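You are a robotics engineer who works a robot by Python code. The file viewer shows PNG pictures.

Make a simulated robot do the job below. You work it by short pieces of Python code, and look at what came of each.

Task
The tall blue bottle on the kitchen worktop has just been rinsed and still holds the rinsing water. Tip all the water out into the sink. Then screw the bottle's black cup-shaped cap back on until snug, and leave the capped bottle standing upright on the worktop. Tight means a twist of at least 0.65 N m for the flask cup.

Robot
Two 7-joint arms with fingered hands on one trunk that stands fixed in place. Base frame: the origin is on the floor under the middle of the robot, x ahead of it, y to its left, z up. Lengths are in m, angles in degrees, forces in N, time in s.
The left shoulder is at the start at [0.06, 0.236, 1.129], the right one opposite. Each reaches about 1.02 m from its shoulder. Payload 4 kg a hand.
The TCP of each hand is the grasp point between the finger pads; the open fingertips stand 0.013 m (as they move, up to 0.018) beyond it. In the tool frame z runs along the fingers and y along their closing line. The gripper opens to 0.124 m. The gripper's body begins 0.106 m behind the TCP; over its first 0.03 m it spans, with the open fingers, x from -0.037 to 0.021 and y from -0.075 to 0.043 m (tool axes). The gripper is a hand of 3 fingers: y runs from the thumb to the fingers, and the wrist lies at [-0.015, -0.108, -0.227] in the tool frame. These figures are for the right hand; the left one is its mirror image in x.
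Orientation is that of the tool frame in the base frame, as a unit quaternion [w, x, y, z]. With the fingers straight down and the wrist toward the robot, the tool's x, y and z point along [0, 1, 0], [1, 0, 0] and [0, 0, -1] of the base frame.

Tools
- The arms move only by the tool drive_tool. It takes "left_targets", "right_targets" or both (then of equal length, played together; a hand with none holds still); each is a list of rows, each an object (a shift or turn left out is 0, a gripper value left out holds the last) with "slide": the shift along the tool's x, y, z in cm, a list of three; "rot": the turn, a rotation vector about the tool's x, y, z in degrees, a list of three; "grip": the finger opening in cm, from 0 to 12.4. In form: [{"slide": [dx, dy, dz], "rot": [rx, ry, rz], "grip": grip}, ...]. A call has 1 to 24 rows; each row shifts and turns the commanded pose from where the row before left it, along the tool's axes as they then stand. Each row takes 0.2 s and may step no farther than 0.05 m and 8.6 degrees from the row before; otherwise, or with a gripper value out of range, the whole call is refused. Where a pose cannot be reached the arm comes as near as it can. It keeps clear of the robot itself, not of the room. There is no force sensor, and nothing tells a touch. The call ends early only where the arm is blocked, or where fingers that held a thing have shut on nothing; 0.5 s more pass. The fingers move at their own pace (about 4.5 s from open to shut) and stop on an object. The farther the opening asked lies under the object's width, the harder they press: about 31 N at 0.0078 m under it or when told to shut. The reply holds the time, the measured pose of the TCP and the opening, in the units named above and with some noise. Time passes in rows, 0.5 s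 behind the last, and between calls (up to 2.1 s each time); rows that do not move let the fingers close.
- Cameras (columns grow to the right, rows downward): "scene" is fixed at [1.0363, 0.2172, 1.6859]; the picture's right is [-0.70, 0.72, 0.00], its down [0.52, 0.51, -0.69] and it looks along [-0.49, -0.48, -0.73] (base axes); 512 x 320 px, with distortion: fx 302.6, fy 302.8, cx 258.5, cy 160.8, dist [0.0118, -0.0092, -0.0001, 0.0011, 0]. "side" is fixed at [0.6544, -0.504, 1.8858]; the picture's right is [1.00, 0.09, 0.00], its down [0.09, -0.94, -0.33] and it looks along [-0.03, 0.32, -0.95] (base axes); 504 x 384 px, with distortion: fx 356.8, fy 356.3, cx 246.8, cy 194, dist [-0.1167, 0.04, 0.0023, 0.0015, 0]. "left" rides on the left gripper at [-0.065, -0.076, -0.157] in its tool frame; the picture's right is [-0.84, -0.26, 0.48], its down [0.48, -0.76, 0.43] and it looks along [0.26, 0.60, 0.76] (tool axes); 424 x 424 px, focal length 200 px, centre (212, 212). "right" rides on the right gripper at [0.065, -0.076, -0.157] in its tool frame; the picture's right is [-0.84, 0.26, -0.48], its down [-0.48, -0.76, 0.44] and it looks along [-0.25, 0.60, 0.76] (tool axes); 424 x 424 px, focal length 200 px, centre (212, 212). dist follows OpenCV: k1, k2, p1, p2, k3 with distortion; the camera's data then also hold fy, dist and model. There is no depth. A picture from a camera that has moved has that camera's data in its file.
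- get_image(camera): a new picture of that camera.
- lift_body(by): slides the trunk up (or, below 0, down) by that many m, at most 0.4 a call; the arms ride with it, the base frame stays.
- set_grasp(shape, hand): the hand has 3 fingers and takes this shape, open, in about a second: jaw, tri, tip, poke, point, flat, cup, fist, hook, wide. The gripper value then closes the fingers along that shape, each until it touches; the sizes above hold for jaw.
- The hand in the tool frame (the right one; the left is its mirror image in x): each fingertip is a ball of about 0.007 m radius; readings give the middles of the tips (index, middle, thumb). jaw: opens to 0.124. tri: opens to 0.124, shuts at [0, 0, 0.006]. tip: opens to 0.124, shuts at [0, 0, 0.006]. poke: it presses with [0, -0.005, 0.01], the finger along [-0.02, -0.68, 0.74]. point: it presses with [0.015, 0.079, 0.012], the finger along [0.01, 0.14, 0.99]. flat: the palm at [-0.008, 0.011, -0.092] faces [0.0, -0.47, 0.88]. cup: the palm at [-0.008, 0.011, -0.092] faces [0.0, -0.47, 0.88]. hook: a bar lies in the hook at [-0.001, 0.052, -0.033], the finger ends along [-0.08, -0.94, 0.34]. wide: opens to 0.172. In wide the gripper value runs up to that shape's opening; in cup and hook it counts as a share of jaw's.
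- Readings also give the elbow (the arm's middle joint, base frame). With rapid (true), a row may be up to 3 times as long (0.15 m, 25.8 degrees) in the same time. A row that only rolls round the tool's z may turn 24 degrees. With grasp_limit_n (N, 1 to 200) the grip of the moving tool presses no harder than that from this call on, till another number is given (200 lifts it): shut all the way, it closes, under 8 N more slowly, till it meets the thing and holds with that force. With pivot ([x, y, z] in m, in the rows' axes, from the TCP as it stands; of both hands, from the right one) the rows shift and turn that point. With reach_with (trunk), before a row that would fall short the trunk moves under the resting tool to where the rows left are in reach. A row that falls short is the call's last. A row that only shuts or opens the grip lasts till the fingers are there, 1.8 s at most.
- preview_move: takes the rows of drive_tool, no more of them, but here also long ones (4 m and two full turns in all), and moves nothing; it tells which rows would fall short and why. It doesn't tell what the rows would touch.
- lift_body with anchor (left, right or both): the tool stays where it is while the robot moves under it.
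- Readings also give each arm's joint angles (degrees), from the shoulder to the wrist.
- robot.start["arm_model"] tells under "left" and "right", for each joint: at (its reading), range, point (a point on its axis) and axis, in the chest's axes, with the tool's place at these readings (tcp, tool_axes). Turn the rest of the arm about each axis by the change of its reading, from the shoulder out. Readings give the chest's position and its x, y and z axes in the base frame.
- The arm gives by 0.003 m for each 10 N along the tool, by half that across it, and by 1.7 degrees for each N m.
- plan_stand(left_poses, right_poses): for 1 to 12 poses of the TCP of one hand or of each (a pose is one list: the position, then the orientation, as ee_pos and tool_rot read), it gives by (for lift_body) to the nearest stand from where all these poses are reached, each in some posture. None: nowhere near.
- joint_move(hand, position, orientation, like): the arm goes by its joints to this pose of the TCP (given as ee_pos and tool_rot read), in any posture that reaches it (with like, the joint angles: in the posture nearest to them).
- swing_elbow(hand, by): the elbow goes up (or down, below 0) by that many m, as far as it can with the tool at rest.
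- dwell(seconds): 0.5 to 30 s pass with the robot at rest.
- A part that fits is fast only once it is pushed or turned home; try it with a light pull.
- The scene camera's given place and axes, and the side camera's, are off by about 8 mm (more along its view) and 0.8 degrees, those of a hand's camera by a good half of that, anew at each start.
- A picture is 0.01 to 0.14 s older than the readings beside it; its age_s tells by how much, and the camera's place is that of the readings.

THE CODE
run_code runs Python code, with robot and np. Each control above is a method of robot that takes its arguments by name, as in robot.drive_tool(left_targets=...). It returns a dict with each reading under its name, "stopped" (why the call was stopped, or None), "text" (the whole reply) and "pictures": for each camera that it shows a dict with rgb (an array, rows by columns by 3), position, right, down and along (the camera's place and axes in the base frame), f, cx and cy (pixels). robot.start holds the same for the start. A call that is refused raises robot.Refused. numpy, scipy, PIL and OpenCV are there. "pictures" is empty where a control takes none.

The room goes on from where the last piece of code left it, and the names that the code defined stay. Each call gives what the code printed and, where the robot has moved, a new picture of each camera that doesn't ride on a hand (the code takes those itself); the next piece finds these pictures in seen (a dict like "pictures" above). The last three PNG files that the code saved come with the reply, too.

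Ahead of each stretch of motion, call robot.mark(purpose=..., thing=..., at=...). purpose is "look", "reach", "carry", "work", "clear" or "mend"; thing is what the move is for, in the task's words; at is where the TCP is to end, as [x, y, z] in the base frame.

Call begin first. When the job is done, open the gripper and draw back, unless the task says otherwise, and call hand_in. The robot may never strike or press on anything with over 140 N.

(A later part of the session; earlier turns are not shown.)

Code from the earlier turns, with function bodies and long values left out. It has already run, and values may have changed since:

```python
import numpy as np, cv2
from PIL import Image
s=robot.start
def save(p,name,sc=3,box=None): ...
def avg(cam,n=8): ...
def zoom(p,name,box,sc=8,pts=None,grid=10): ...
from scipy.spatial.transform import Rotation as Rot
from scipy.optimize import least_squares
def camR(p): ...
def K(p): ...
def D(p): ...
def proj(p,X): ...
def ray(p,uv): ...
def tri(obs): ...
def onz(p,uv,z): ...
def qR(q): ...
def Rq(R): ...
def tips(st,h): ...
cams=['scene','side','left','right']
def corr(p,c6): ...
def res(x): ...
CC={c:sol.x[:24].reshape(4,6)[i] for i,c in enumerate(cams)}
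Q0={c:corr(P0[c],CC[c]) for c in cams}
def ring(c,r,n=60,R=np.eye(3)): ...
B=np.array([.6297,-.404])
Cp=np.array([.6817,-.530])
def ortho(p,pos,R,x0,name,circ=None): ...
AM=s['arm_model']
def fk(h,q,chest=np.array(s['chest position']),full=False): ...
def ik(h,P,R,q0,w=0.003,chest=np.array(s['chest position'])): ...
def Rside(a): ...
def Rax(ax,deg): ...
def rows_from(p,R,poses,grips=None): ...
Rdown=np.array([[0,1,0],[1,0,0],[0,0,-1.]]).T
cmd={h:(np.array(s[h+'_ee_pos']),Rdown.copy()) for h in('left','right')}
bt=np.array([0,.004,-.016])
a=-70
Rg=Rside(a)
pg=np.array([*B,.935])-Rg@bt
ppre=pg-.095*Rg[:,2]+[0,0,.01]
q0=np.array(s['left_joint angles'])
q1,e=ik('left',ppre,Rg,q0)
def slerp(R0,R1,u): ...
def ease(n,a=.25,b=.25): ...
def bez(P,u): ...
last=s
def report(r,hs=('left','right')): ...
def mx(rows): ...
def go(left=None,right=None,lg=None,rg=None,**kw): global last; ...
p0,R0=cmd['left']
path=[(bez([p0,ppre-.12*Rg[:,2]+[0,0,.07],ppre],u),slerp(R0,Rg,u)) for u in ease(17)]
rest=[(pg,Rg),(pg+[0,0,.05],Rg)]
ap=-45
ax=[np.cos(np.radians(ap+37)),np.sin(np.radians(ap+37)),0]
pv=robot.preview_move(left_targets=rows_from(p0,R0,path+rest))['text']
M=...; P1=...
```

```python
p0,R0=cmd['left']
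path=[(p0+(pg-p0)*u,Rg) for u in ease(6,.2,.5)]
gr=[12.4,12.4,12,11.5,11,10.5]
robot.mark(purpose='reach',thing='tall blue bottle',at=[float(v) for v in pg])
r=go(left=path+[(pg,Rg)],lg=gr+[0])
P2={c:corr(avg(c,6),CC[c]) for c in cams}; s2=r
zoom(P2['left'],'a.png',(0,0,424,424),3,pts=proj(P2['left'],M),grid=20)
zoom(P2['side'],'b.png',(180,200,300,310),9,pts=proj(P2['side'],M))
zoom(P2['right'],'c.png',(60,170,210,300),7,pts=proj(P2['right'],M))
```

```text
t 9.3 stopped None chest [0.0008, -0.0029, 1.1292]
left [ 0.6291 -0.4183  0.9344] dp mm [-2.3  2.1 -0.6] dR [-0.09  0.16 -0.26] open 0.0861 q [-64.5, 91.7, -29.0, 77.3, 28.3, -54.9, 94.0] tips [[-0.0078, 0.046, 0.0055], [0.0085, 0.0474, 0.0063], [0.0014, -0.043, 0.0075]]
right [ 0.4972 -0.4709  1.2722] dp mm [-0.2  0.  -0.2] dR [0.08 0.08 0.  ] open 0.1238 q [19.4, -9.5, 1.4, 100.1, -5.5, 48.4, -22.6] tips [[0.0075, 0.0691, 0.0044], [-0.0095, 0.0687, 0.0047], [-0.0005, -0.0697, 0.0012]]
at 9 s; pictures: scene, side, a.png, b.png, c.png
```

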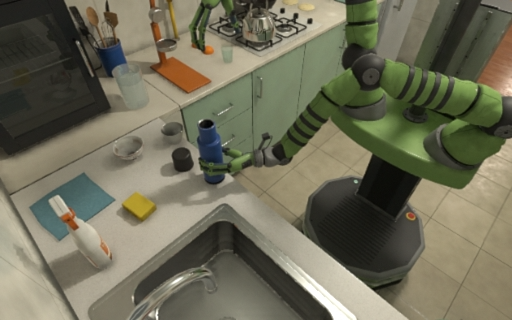

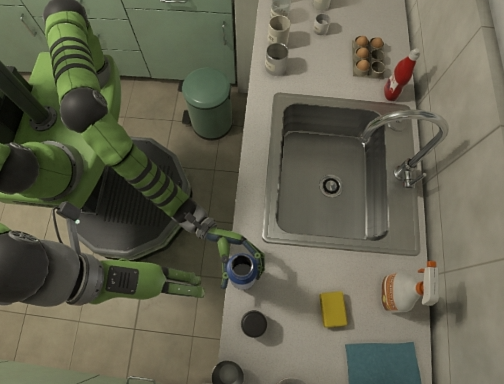

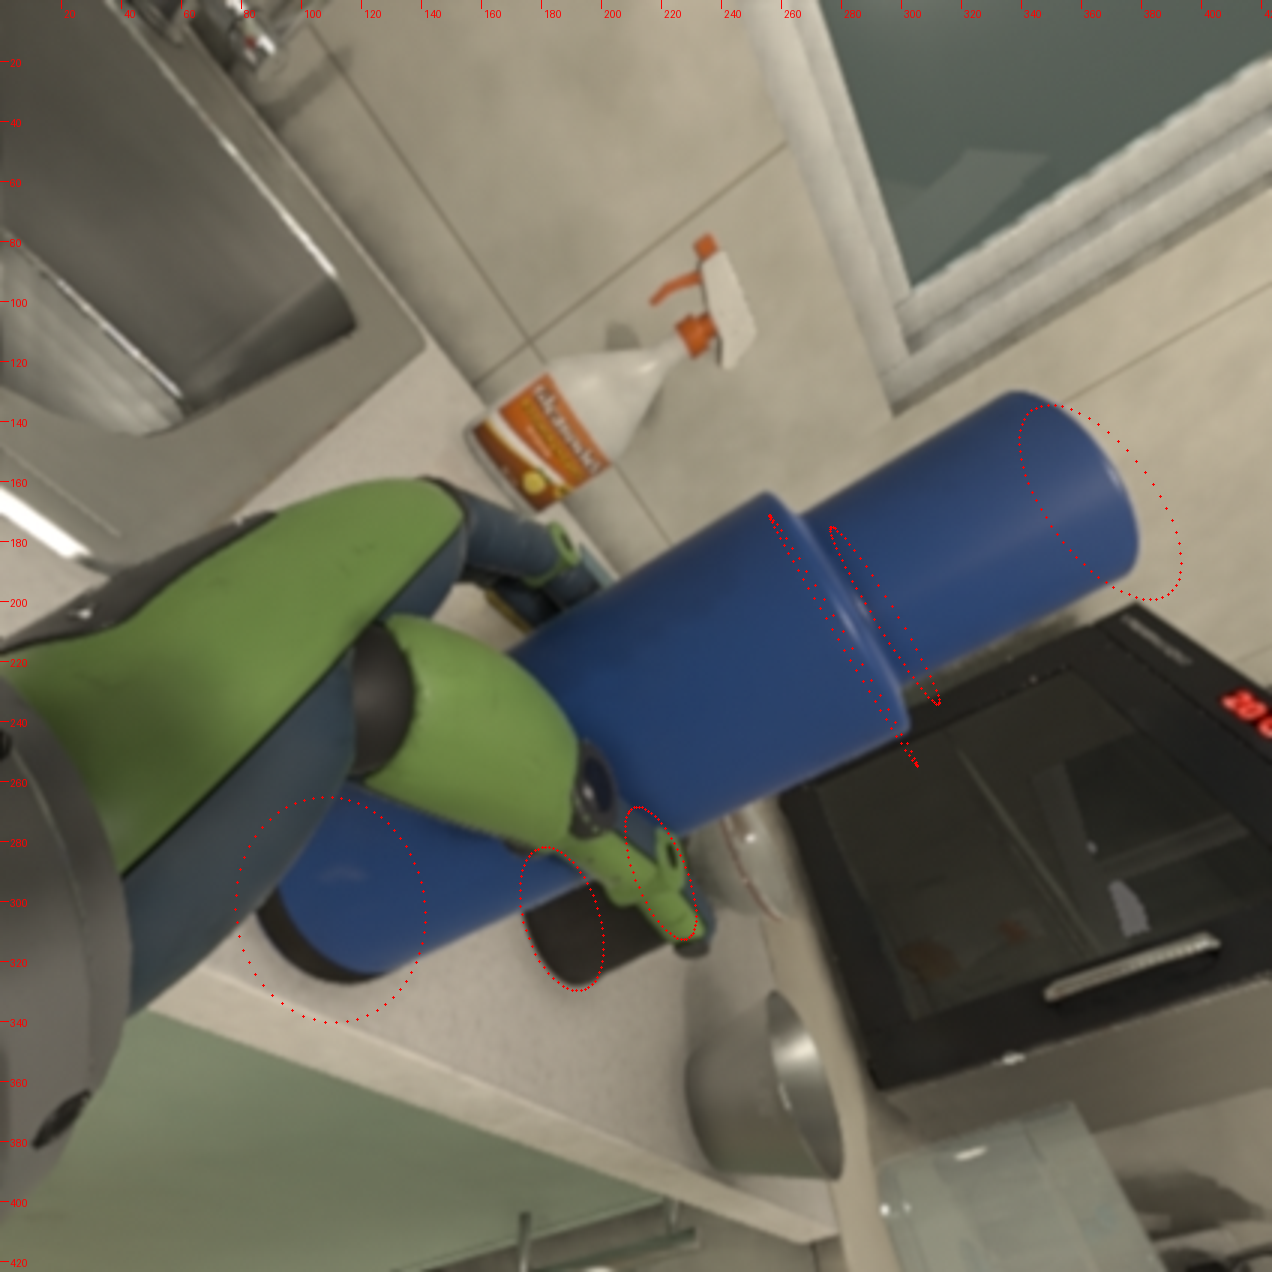

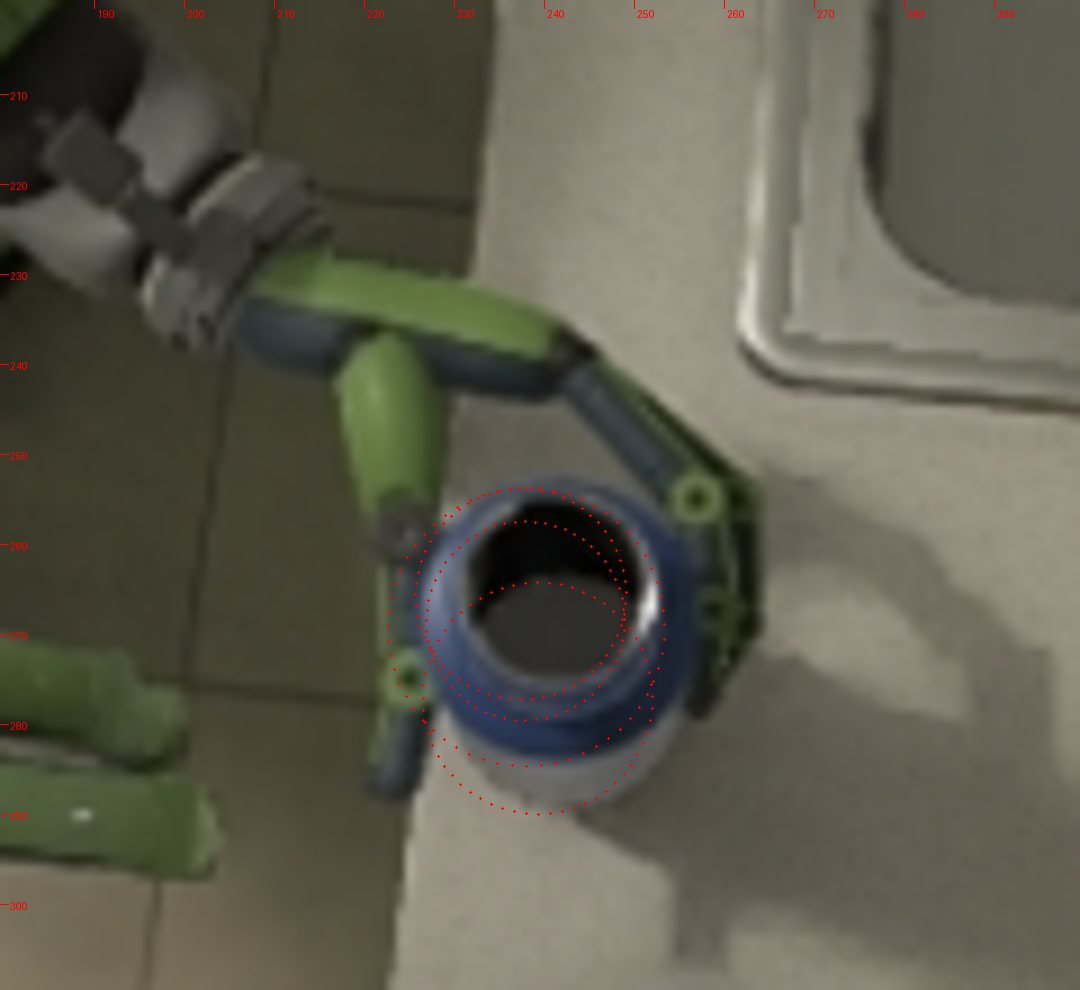

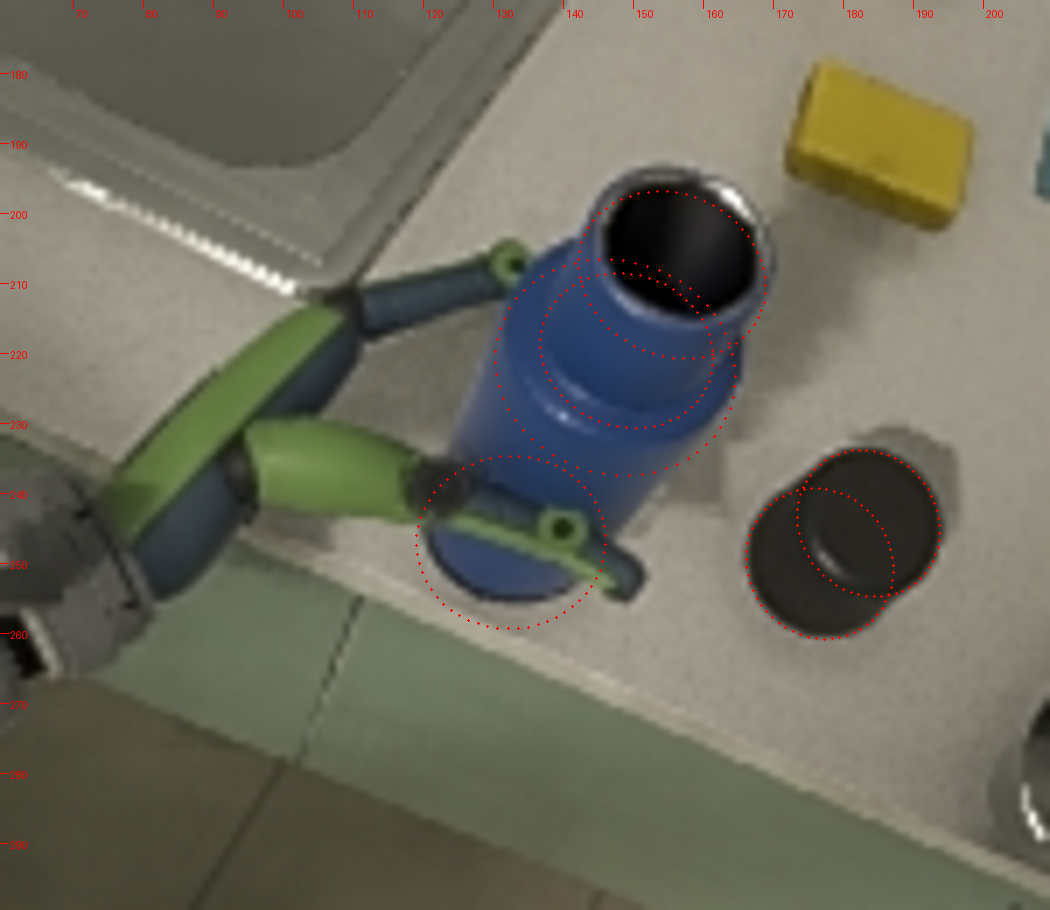

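```python
from scipy.ndimage import map_coordinates, gaussian_filter
def blue(rgb):
    f=rgb.astype(float); return f[...,2]-0.5*(f[...,0]+f[...,1])
def sil(p,c,R,segs,rims):
    # silhouette points of a turned shape: segs (z0,r0,z1,r1), rims (z,r,sign of outward axis dir)
    o=R.T@(np.array(p['position'])-c); d=np.hypot(o[0],o[1]); ph=np.arctan2(o[1],o[0]); X=[];N=[];Tn=[]
    for z0,r0,z1,r1,n in segs:
        k=(r1-r0)/(z1-z0); da=np.arccos(np.clip((r0+k*(o[2]-z0))/d,-1,1))
        for sg in(1,-1):
            e=np.array([np.cos(ph+sg*da),np.sin(ph+sg*da),0])
            for u in np.linspace(0,1,n):
                X.append(e*(r0+(r1-r0)*u)+[0,0,z0+(z1-z0)*u]);N.append(e);Tn.append(e*k+[0,0,1])
    for z,r,sg in rims:
        far=(o[2]-z)*sg>0
        for a in np.radians(np.linspace(-60,60,13)):
            a=a+ph+(np.pi if far else 0); e=np.array([np.cos(a),np.sin(a),0])
            X.append(e*r+[0,0,z]);N.append(e*.3+[0,0,sg]);Tn.append(np.array([-e[1],e[0],0]))
    X=np.array(X)@R.T+c;N=np.array(N)@R.T;Tn=np.array(Tn)@R.T
    uv=proj(p,X);t=proj(p,X+1e-4*Tn)-uv;t/=np.linalg.norm(t,axis=1)[:,None];n=np.c_[-t[:,1],t[:,0]]
    n*=np.sign(np.sum(n*(proj(p,X+1e-4*N)-uv),1))[:,None]
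    return uv,n
def edges(img,uv,n,w,thr):
    ts=np.arange(-w,w+.01,.25); S=uv[:,None]+n[:,None]*ts[None,:,None]
    g=lambda S:map_coordinates(img,[S[...,1],S[...,0]],order=3,mode='nearest')
    G=g(S-n[:,None]*.8)-g(S+n[:,None]*.8); k=G.argmax(1)
    ok=(G.max(1)>thr)&(k>0)&(k<len(ts)-1)&(uv[:,0]>2)&(uv[:,1]>2)&(uv[:,0]<img.shape[1]-3)&(uv[:,1]<img.shape[0]-3)
    return uv+n*ts[k][:,None],ok
def bshape(d):
    rb,rn,H=d; return [(.015,rb,.183,rb,24),(.205,rn,H-.006,rn,10)],[(H-.001,rn-.0003,1)]
def poseR(x): return Rot.from_rotvec([x[3],x[4],0]).as_matrix()
def fit(ps,x0,shape,feat,thr,sig,R0=np.eye(3),ws=(12,6,3,2),name=None,masks=None):
    x=np.array(x0,float); imgs=[feat(p['rgb']) for p in ps]
    S=lambda p,x: sil(p,x[:3],R0@poseR(x),*shape(x[5:]))
    for w in ws:
        E=[edges(im,*S(p,x),max(1.5,w*min(1,.2/np.linalg.norm(p['position']-x[:3])*p['f']/200*1.5)),thr) for p,im in zip(ps,imgs)]
        if masks: E=[(e,ok&m(e)) if m else (e,ok) for (e,ok),m in zip(E,masks)]
        def f(x):
            r=[]
            for p,(e,ok) in zip(ps,E):
                uv,n=S(p,x); r+=list(np.sum((uv-e)*n,1)[ok])
            r=np.array(r); r=np.sign(r)*np.sqrt(np.log1p((r/.6)**2))
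            return np.r_[r,(x-x0)/np.array(sig)]
        so=least_squares(f,x,x_scale=np.minimum(sig,.01)); x=so.x
    out=[]
    for p,(e,ok) in zip(ps,E):
        uv,n=S(p,x); rr=np.sum((uv-e)*n,1)[ok]; print('  n',ok.sum(),'med|r|',np.median(abs(rr)).round(2) if ok.any() else None)
        lo=np.maximum(uv.min(0)-15,0);hi=np.minimum(uv.max(0)+15,p['rgb'].shape[1::-1]);sz=max(hi-lo);k=640/sz
        im=cv2.warpAffine(p['rgb'],np.array([[k,0,-lo[0]*k],[0,k,-lo[1]*k]]),(640,640),flags=cv2.INTER_CUBIC)
        for q in uv: cv2.circle(im,tuple(np.round((q-lo)*k).astype(int).tolist()),1,(255,0,0),-1)
        for q in e[ok]: cv2.circle(im,tuple(np.round((q-lo)*k).astype(int).tolist()),1,(255,255,0),-1)
        out.append(im)
    if name: Image.fromarray(np.hstack(out)).save(name)
    return x
xb=fit([P1['left'],Q0['right'],Q0['scene']],[*B,.82,0,0,.0375,.0265,.253],bshape,blue,6,[.01,.01,1e-5,1e-5,1e-5,.003,.003,.01],ws=(4,3,2),name='a.png');print(xb)
BD=xb[5:]
x2=fit([P2['left'],P2['right'],P2['scene']],[B[0]+.008,B[1]+.003,.82,0,0,*BD],bshape,blue,6,[.01,.01,.01,.1,.1,1e-5,1e-5,1e-5],name='b.png');print(x2,np.degrees(x2[3:5]))
x2l=fit([P2['left']],x2,bshape,blue,6,[.01,.01,.01,.1,.1,1e-5,1e-5,1e-5]);print(x2l,np.degrees(x2l[3:5]))
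```

```text
n 66 med|r| 0.2
  n 66 med|r| 0.39
  n 77 med|r| 0.24
[ 0.629  -0.4036  0.82    0.     -0.      0.0369  0.0271  0.2535]
  n 66 med|r| 0.27
  n 58 med|r| 0.27
  n 60 med|r| 0.26
[ 0.6379 -0.4001  0.8192  0.0079  0.0041  0.0369  0.0271  0.2535] [0.4519 0.2373]
  n 66 med|r| 0.24
[ 0.6358 -0.3976  0.8197  0.0221  0.0174  0.0369  0.0271  0.2535] [1.2674 0.9991]
at 9 s; pictures: a.png, b.png
```

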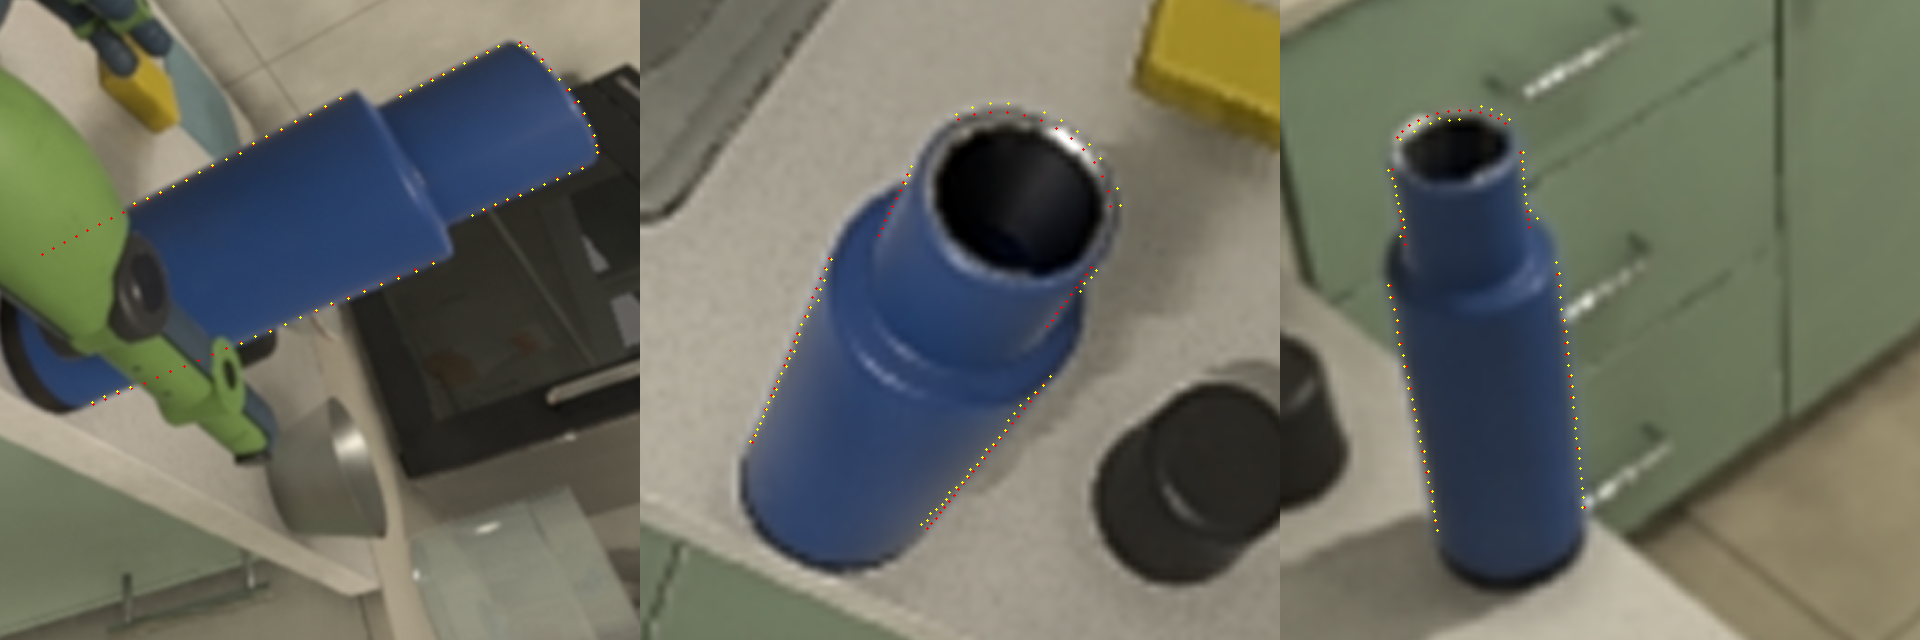

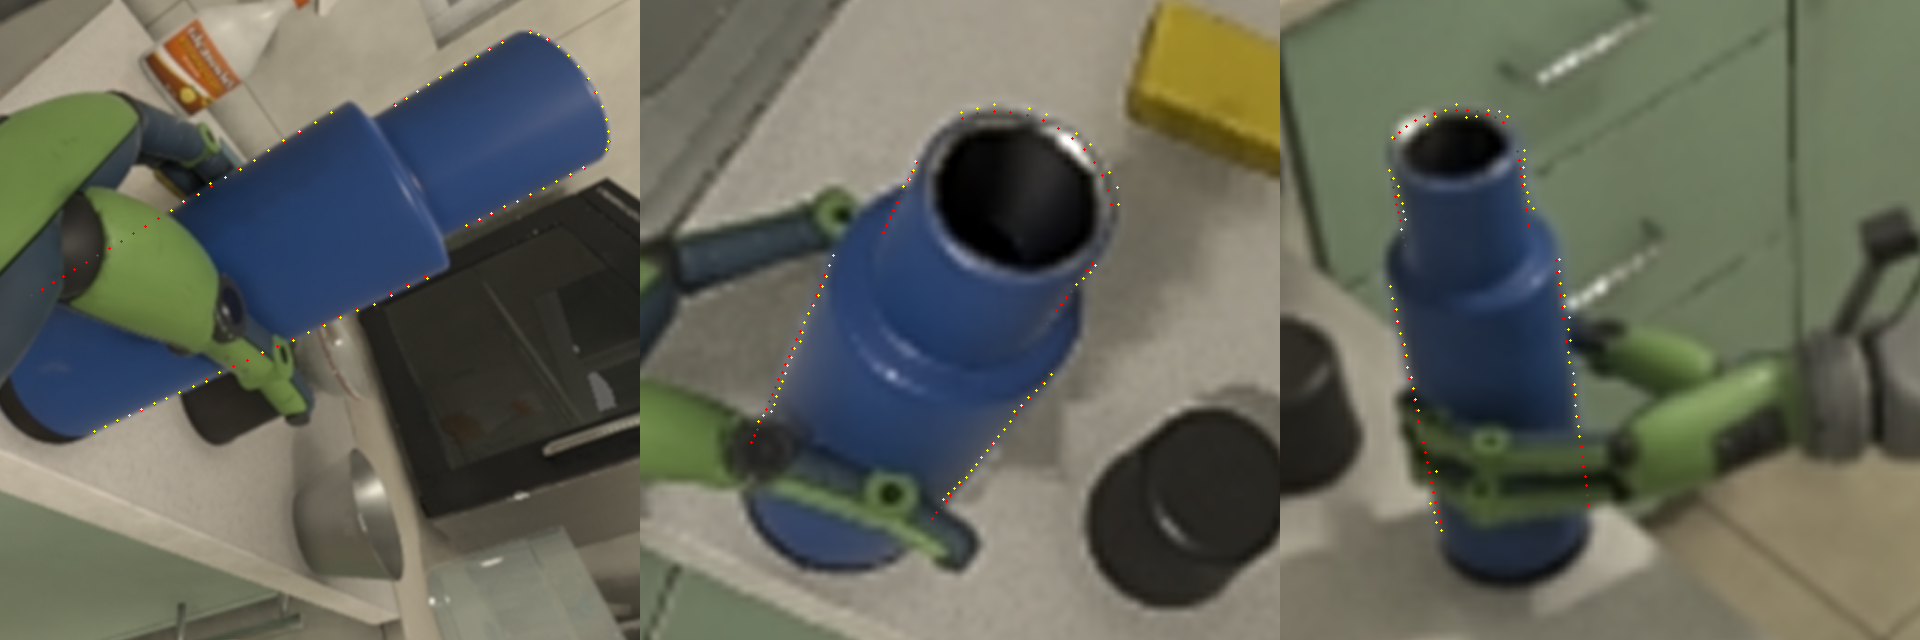

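```python
def inhand(st,h,x,R0=np.eye(3)):
    R=qR(st[h+'_tool_rot']);p=np.array(st[h+'_ee_pos']); return R.T@(x[:3]-p),R.T@R0@poseR(x)
bh2=inhand(s2,'left',x2);bh2l=inhand(s2,'left',x2l);print(bh2,bh2l)
bt=np.array([0,.014,-.013])
plift=pg+[.006,.015,.04]
def pourpose(t):
    ap=-38; ax=[np.cos(np.radians(ap+37)),np.sin(np.radians(ap+37)),0]
    R=Rax(ax,t)@Rside(ap)
    c=np.array([.82,np.interp(t,[0,30,60,90,120,165],[-.03,0,.035,.05,.04,-.01]),np.interp(t,[0,30,60,90,120,165],[.98,.975,.96,.955,.975,1.005])])
    return c-R@bt,R
print(robot.preview_move(left_targets=rows_from(*cmd['left'],[(plift,Rg)]+[pourpose(t) for t in (0,30,60,90,120,165,120,60,0)]+[(plift,Rg)]))['text'])
robot.mark(purpose='carry',thing='tall blue bottle',at=[float(v) for v in pourpose(30)[0]])
r=go(left=[(bez([pg,pg+[0,0,.025],plift],u),Rg) for u in ease(4,.4,.3)])
P3={c:corr(avg(c,4),CC[c]) for c in cams}; s3=r
x3=fit([P3['left']],x2l+np.r_[plift-pg,np.zeros(5)],bshape,blue,6,[.01,.01,.01,.1,.1,1e-5,1e-5,1e-5],name='a.png');print(x3,inhand(s3,'left',x3))
zoom(P3['side'],'b.png',(180,200,300,310),9,pts=proj(P3['side'],tips(r,'left')))
```

```text
(array([ 0.1151,  0.0148, -0.0142]), array([[ 0.0014, -0.0094, -1.    ],
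       [ 0.9412,  0.3378, -0.0019],
       [ 0.3378, -0.9412,  0.0093]])) (array([ 0.1147,  0.0136, -0.0173]), array([[ 0.0147, -0.0236, -0.9996],
       [ 0.9412,  0.3378,  0.0058],
       [ 0.3376, -0.9409,  0.0272]]))
every row is in reach
left fingertips at the last pose, as now bent (base frame): [[0.681, -0.393, 0.983], [0.682, -0.393, 0.966], [0.598, -0.426, 0.974]]
t 10.6 stopped None chest [0.0012, -0.003, 1.1297]
left [ 0.6354 -0.4039  0.9743] dp mm [-2.   1.5 -0.7] dR [-0.11  0.27 -0.24] open 0.0861 q [-65.4, 86.5, -30.4, 82.4, 25.6, -54.2, 96.0] tips [[-0.0064, 0.046, 0.0049], [0.0085, 0.0474, 0.0063], [0.0014, -0.043, 0.0075]]
right [ 0.4973 -0.4709  1.2721] dp mm [-0.1  0.  -0.3] dR [0.08 0.08 0.  ] open 0.1238 q [19.4, -9.6, 1.4, 100.2, -5.4, 48.3, -22.7] tips [[0.0075, 0.0691, 0.0044], [-0.0095, 0.0687, 0.0047], [-0.0005, -0.0697, 0.0012]]
  n 66 med|r| 0.23
[ 0.6397 -0.3837  0.8592  0.0104  0.0216  0.0369  0.0271  0.2535] (array([ 0.1151,  0.0115, -0.0176]), array([[ 0.0169, -0.0123, -0.9998],
       [ 0.941 ,  0.3382,  0.0118],
       [ 0.338 , -0.941 ,  0.0172]]))
at 11 s; pictures: scene, side, a.png, b.png
```

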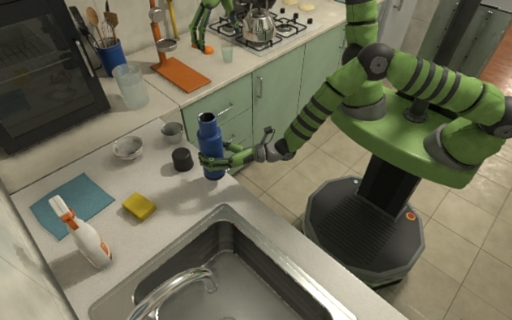

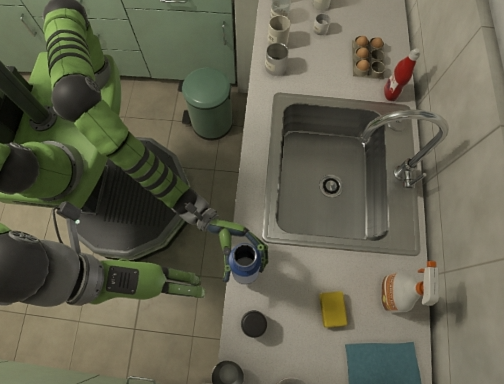

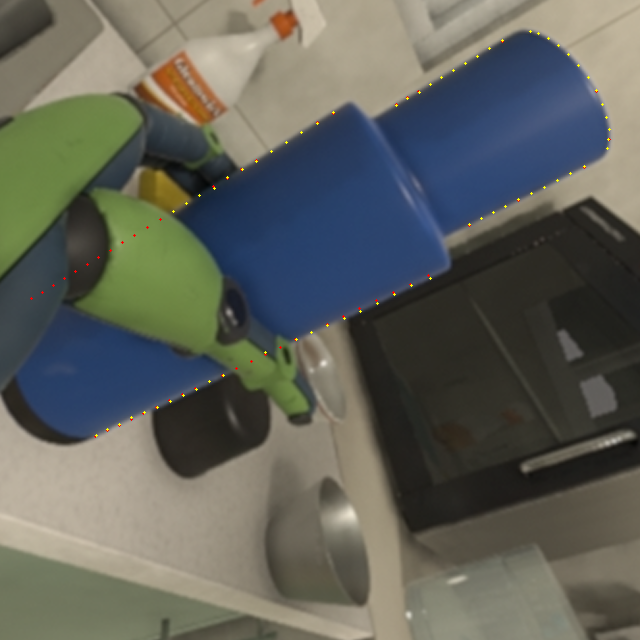

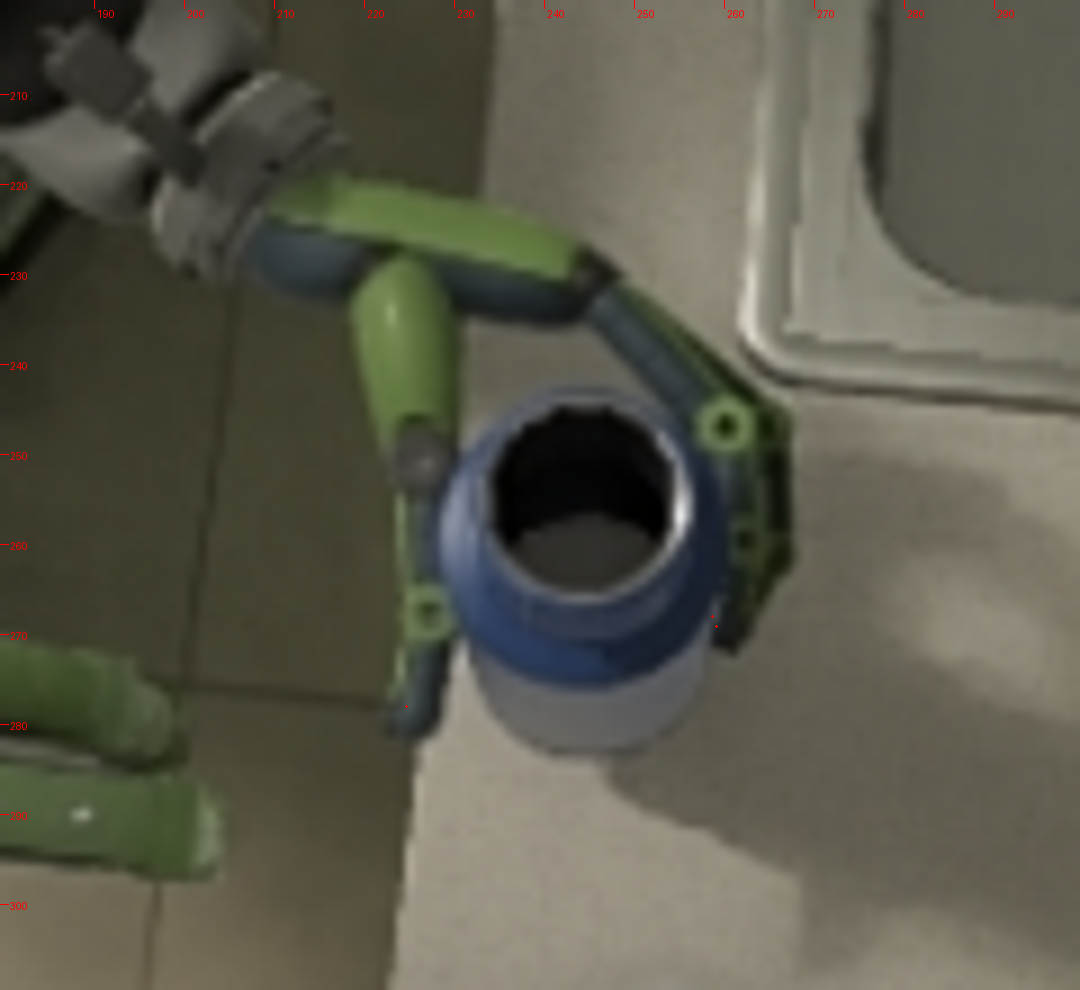

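```python
from scipy.interpolate import PchipInterpolator as PC
cy_=PC([0,30,60,90,120,165],[-.03,0,.035,.05,.04,-.01]);cz_=PC([0,30,60,90,120,165],[.98,.975,.96,.955,.975,1.005])
def Rpour(ap,t): return Rax([np.cos(np.radians(ap+37)),np.sin(np.radians(ap+37)),0],t)@Rside(ap)
def pourpose(t):
    R=Rpour(-38,t); return np.array([.82,cy_(t),cz_(t)])-R@bt,R
c0=plift+Rg@bt; c1=np.array([.82,0,.975])
def carry(u):
    R=Rpour(-70+32*u,30*max(0,(u-.55)/.45)**2); return bez([c0,c0+[.06,.12,.02],c1+[0,-.14,.01],c1],u)-R@bt,R
path=[carry(u) for u in ease(16,.25,.3)[:-2]]+[pourpose(t) for t in (30,35,40,45,50,55,60,64,68,72)]
print(mx(rows_from(*cmd['left'],path)))
robot.mark(purpose='carry',thing='tall blue bottle',at=[float(v) for v in path[-1][0]])
r=go(left=path)
P4={c:corr(avg(c,2),CC[c]) for c in cams}; s4=r
def fitheld(P,st,bh,which=('left',),name='a.png'):
    R=qR(st['left_tool_rot']);p=np.array(st['left_ee_pos']);R0=R@bh[1]
    x=fit([P[c] for c in which],[*(p+R@bh[0]),0,0,*BD],bshape,blue,6,[.01,.01,.01,.1,.1,1e-5,1e-5,1e-5],R0=R0,name=name)
    Rb=R0@poseR(x); o=inhand(st,'left',x,R0); print('base',x[:3],'axis',Rb[:,2],'mouth',x[:3]+Rb[:,2]*BD[2],'inhand',o[0],o[1][:,2]); return o
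bh3=inhand(s3,'left',x3)
bh4=fitheld(P4,r,bh3)
zoom(P4['side'],'b.png',(180,60,440,280),4,grid=20);zoom(P4['right'],'c.png',(0,30,200,230),5,grid=20)
```

```text
(np.float64(3.86), np.float64(6.87))
t 16.0 stopped None chest [0.0029, -0.0016, 1.1279]
left [0.8212 0.0391 0.9384] dp mm [-0.7  1.7 -0.7] dR [ 0.14 -0.13 -0.17] open 0.0854 q [-57.5, 94.5, -66.8, 99.4, 28.7, -49.6, 58.6] tips [[-0.0064, 0.046, 0.0049], [0.0085, 0.0474, 0.0063], [0.0003, -0.0447, 0.0064]]
right [ 0.4974 -0.4708  1.272 ] dp mm [ 0.   0.1 -0.4] dR [0.08 0.08 0.  ] open 0.1238 q [19.4, -9.6, 1.3, 100.0, -5.4, 48.5, -22.8] tips [[0.0075, 0.0691, 0.0044], [-0.0095, 0.0687, 0.0047], [-0.0005, -0.0697, 0.0012]]
  n 59 med|r| 0.24
base [0.8173 0.1542 0.9186] axis [-0.0109 -0.9419  0.3358] mouth [ 0.8146 -0.0845  1.0038] inhand [ 0.1155  0.0094 -0.0149] [-0.9995  0.03   -0.0112]
at 16 s; pictures: scene, side, a.png, b.png, c.png
```

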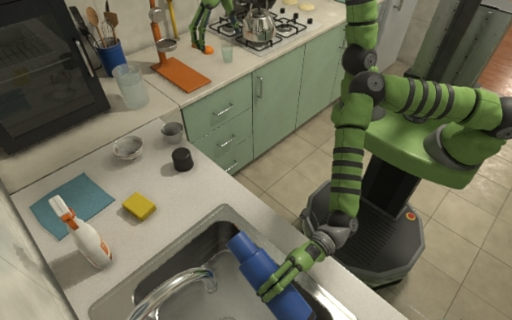

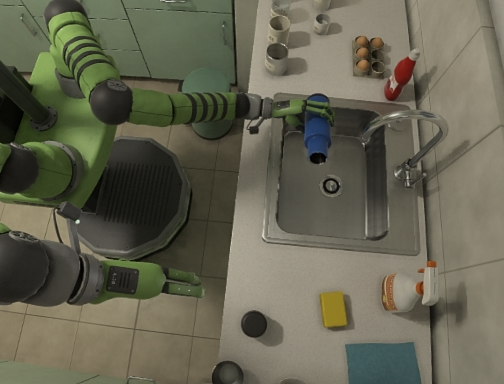

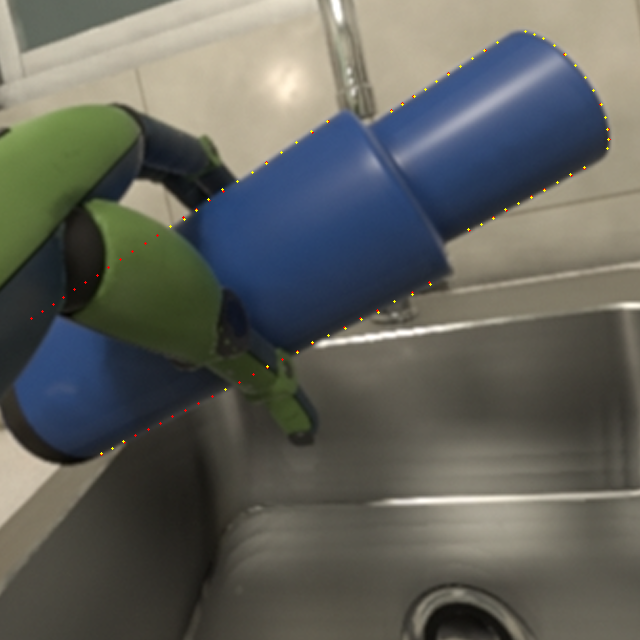

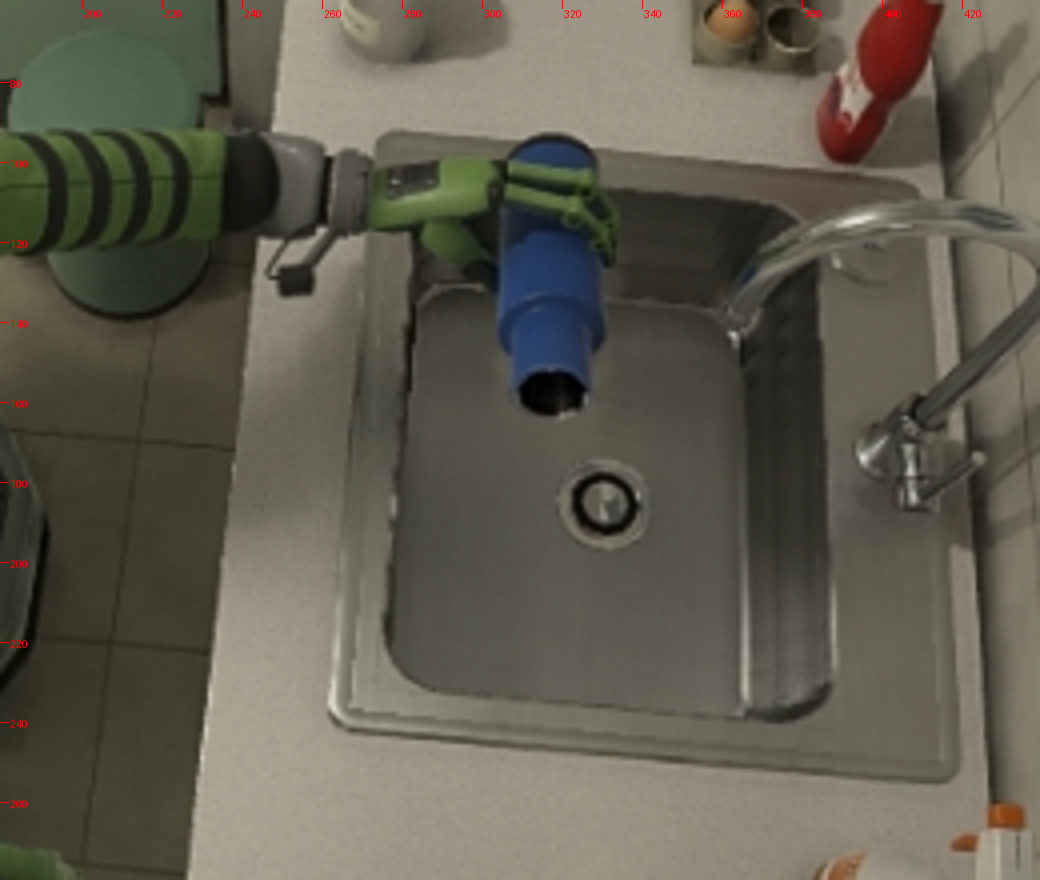

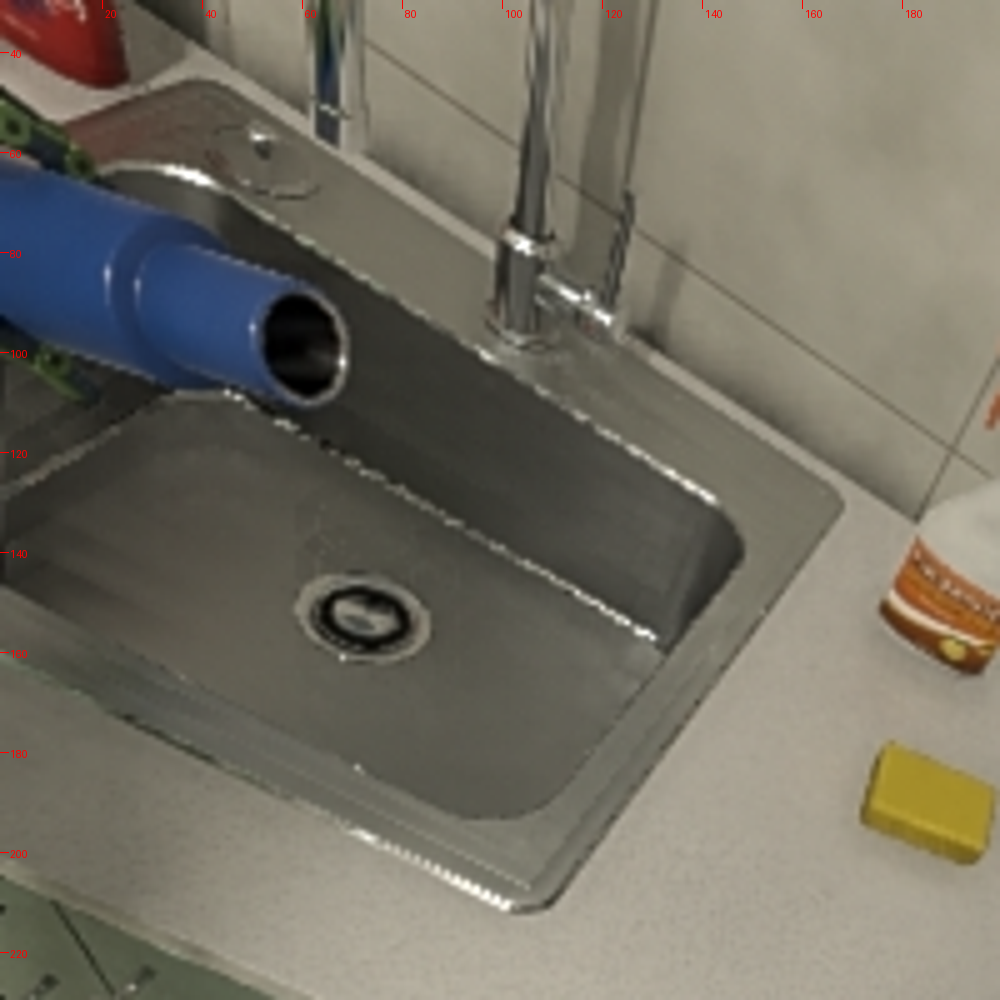

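```python
ts1=list(np.linspace(72,100,12)[1:]); ts2=list(100+np.cumsum([2.5,3,3,3.5,4,4.5,5,5.5,6,6,6,5,4,3,1]))
print(ts2[-1],robot.preview_move(left_targets=rows_from(*cmd['left'],[pourpose(t) for t in (90,110,130,150,162)]))['text'])
robot.mark(purpose='work',thing='tall blue bottle',at=[float(v) for v in pourpose(162)[0]])
r=go(left=[pourpose(t) for t in ts1])
Pa={c:avg(c,1) for c in ('left','right','side')}
r=go(left=[pourpose(t) for t in ts2])
Pb={c:avg(c,1) for c in ('left','right','side')}
def strip(P): return np.hstack([cv2.resize(P['left']['rgb'],(600,600),interpolation=cv2.INTER_CUBIC),cv2.resize(P['right']['rgb'][30:230,0:200],(600,600),interpolation=cv2.INTER_CUBIC),cv2.resize(P['side']['rgb'][70:270,230:430],(600,600),interpolation=cv2.INTER_CUBIC)])
Image.fromarray(np.vstack([strip(Pa),strip(Pb)])).save('b.png')
P5={c:corr(avg(c,2),CC[c]) for c in cams}
bh5=fitheld(P5,r,bh4)
```

```text
162.0 every row is in reach
left fingertips at the last pose, as now bent (base frame): [[0.852, -0.021, 1.001], [0.853, -0.017, 1.016], [0.8, 0.053, 0.985]]
t 18.6 stopped None chest [0.002, -0.0014, 1.1274]
left [0.8202 0.0527 0.9402] dp mm [-1.8  0.9  0.2] dR [-0.31  0.16 -0.23] open 0.0853 q [-61.6, 102.4, -75.0, 99.5, 27.7, -43.6, 42.7] tips [[-0.0076, 0.046, 0.0047], [0.0085, 0.0474, 0.0063], [0.0003, -0.0447, 0.0064]]
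right [ 0.4973 -0.4708  1.2721] dp mm [-0.1  0.1 -0.3] dR [0.08 0.08 0.  ] open 0.1238 q [19.4, -9.6, 1.3, 100.2, -5.4, 48.4, -22.8] tips [[0.0075, 0.0691, 0.0044], [-0.0095, 0.0687, 0.0047], [-0.0005, -0.0697, 0.0012]]
t 22.5 stopped None chest [0.0017, -0.0018, 1.1275]
left [0.8196 0.0148 0.9968] dp mm [-2.7  2.1 -0.3] dR [-0.03  0.17  0.09] open 0.0852 q [-69.3, 105.2, -79.2, 94.0, 32.2, -29.6, -20.4] tips [[-0.0084, 0.0458, 0.0045], [0.0085, 0.0474, 0.0063], [0.0003, -0.0447, 0.0064]]
right [ 0.4974 -0.4707  1.2722] dp mm [ 0.   0.2 -0.2] dR [0.08 0.08 0.  ] open 0.1238 q [19.4, -9.6, 1.4, 100.0, -5.4, 48.5, -22.7] tips [[0.0075, 0.0691, 0.0044], [-0.0095, 0.0687, 0.0047], [-0.0005, -0.0697, 0.0012]]
  n 65 med|r| 0.24
base [0.8155 0.0313 1.1136] axis [ 0.0109 -0.3019 -0.9533] mouth [ 0.8182 -0.0452  0.8719] inhand [ 0.1161  0.0135 -0.0161] [-0.9998  0.0045  0.0198]
at 24 s; pictures: scene, side, b.png, a.png
```

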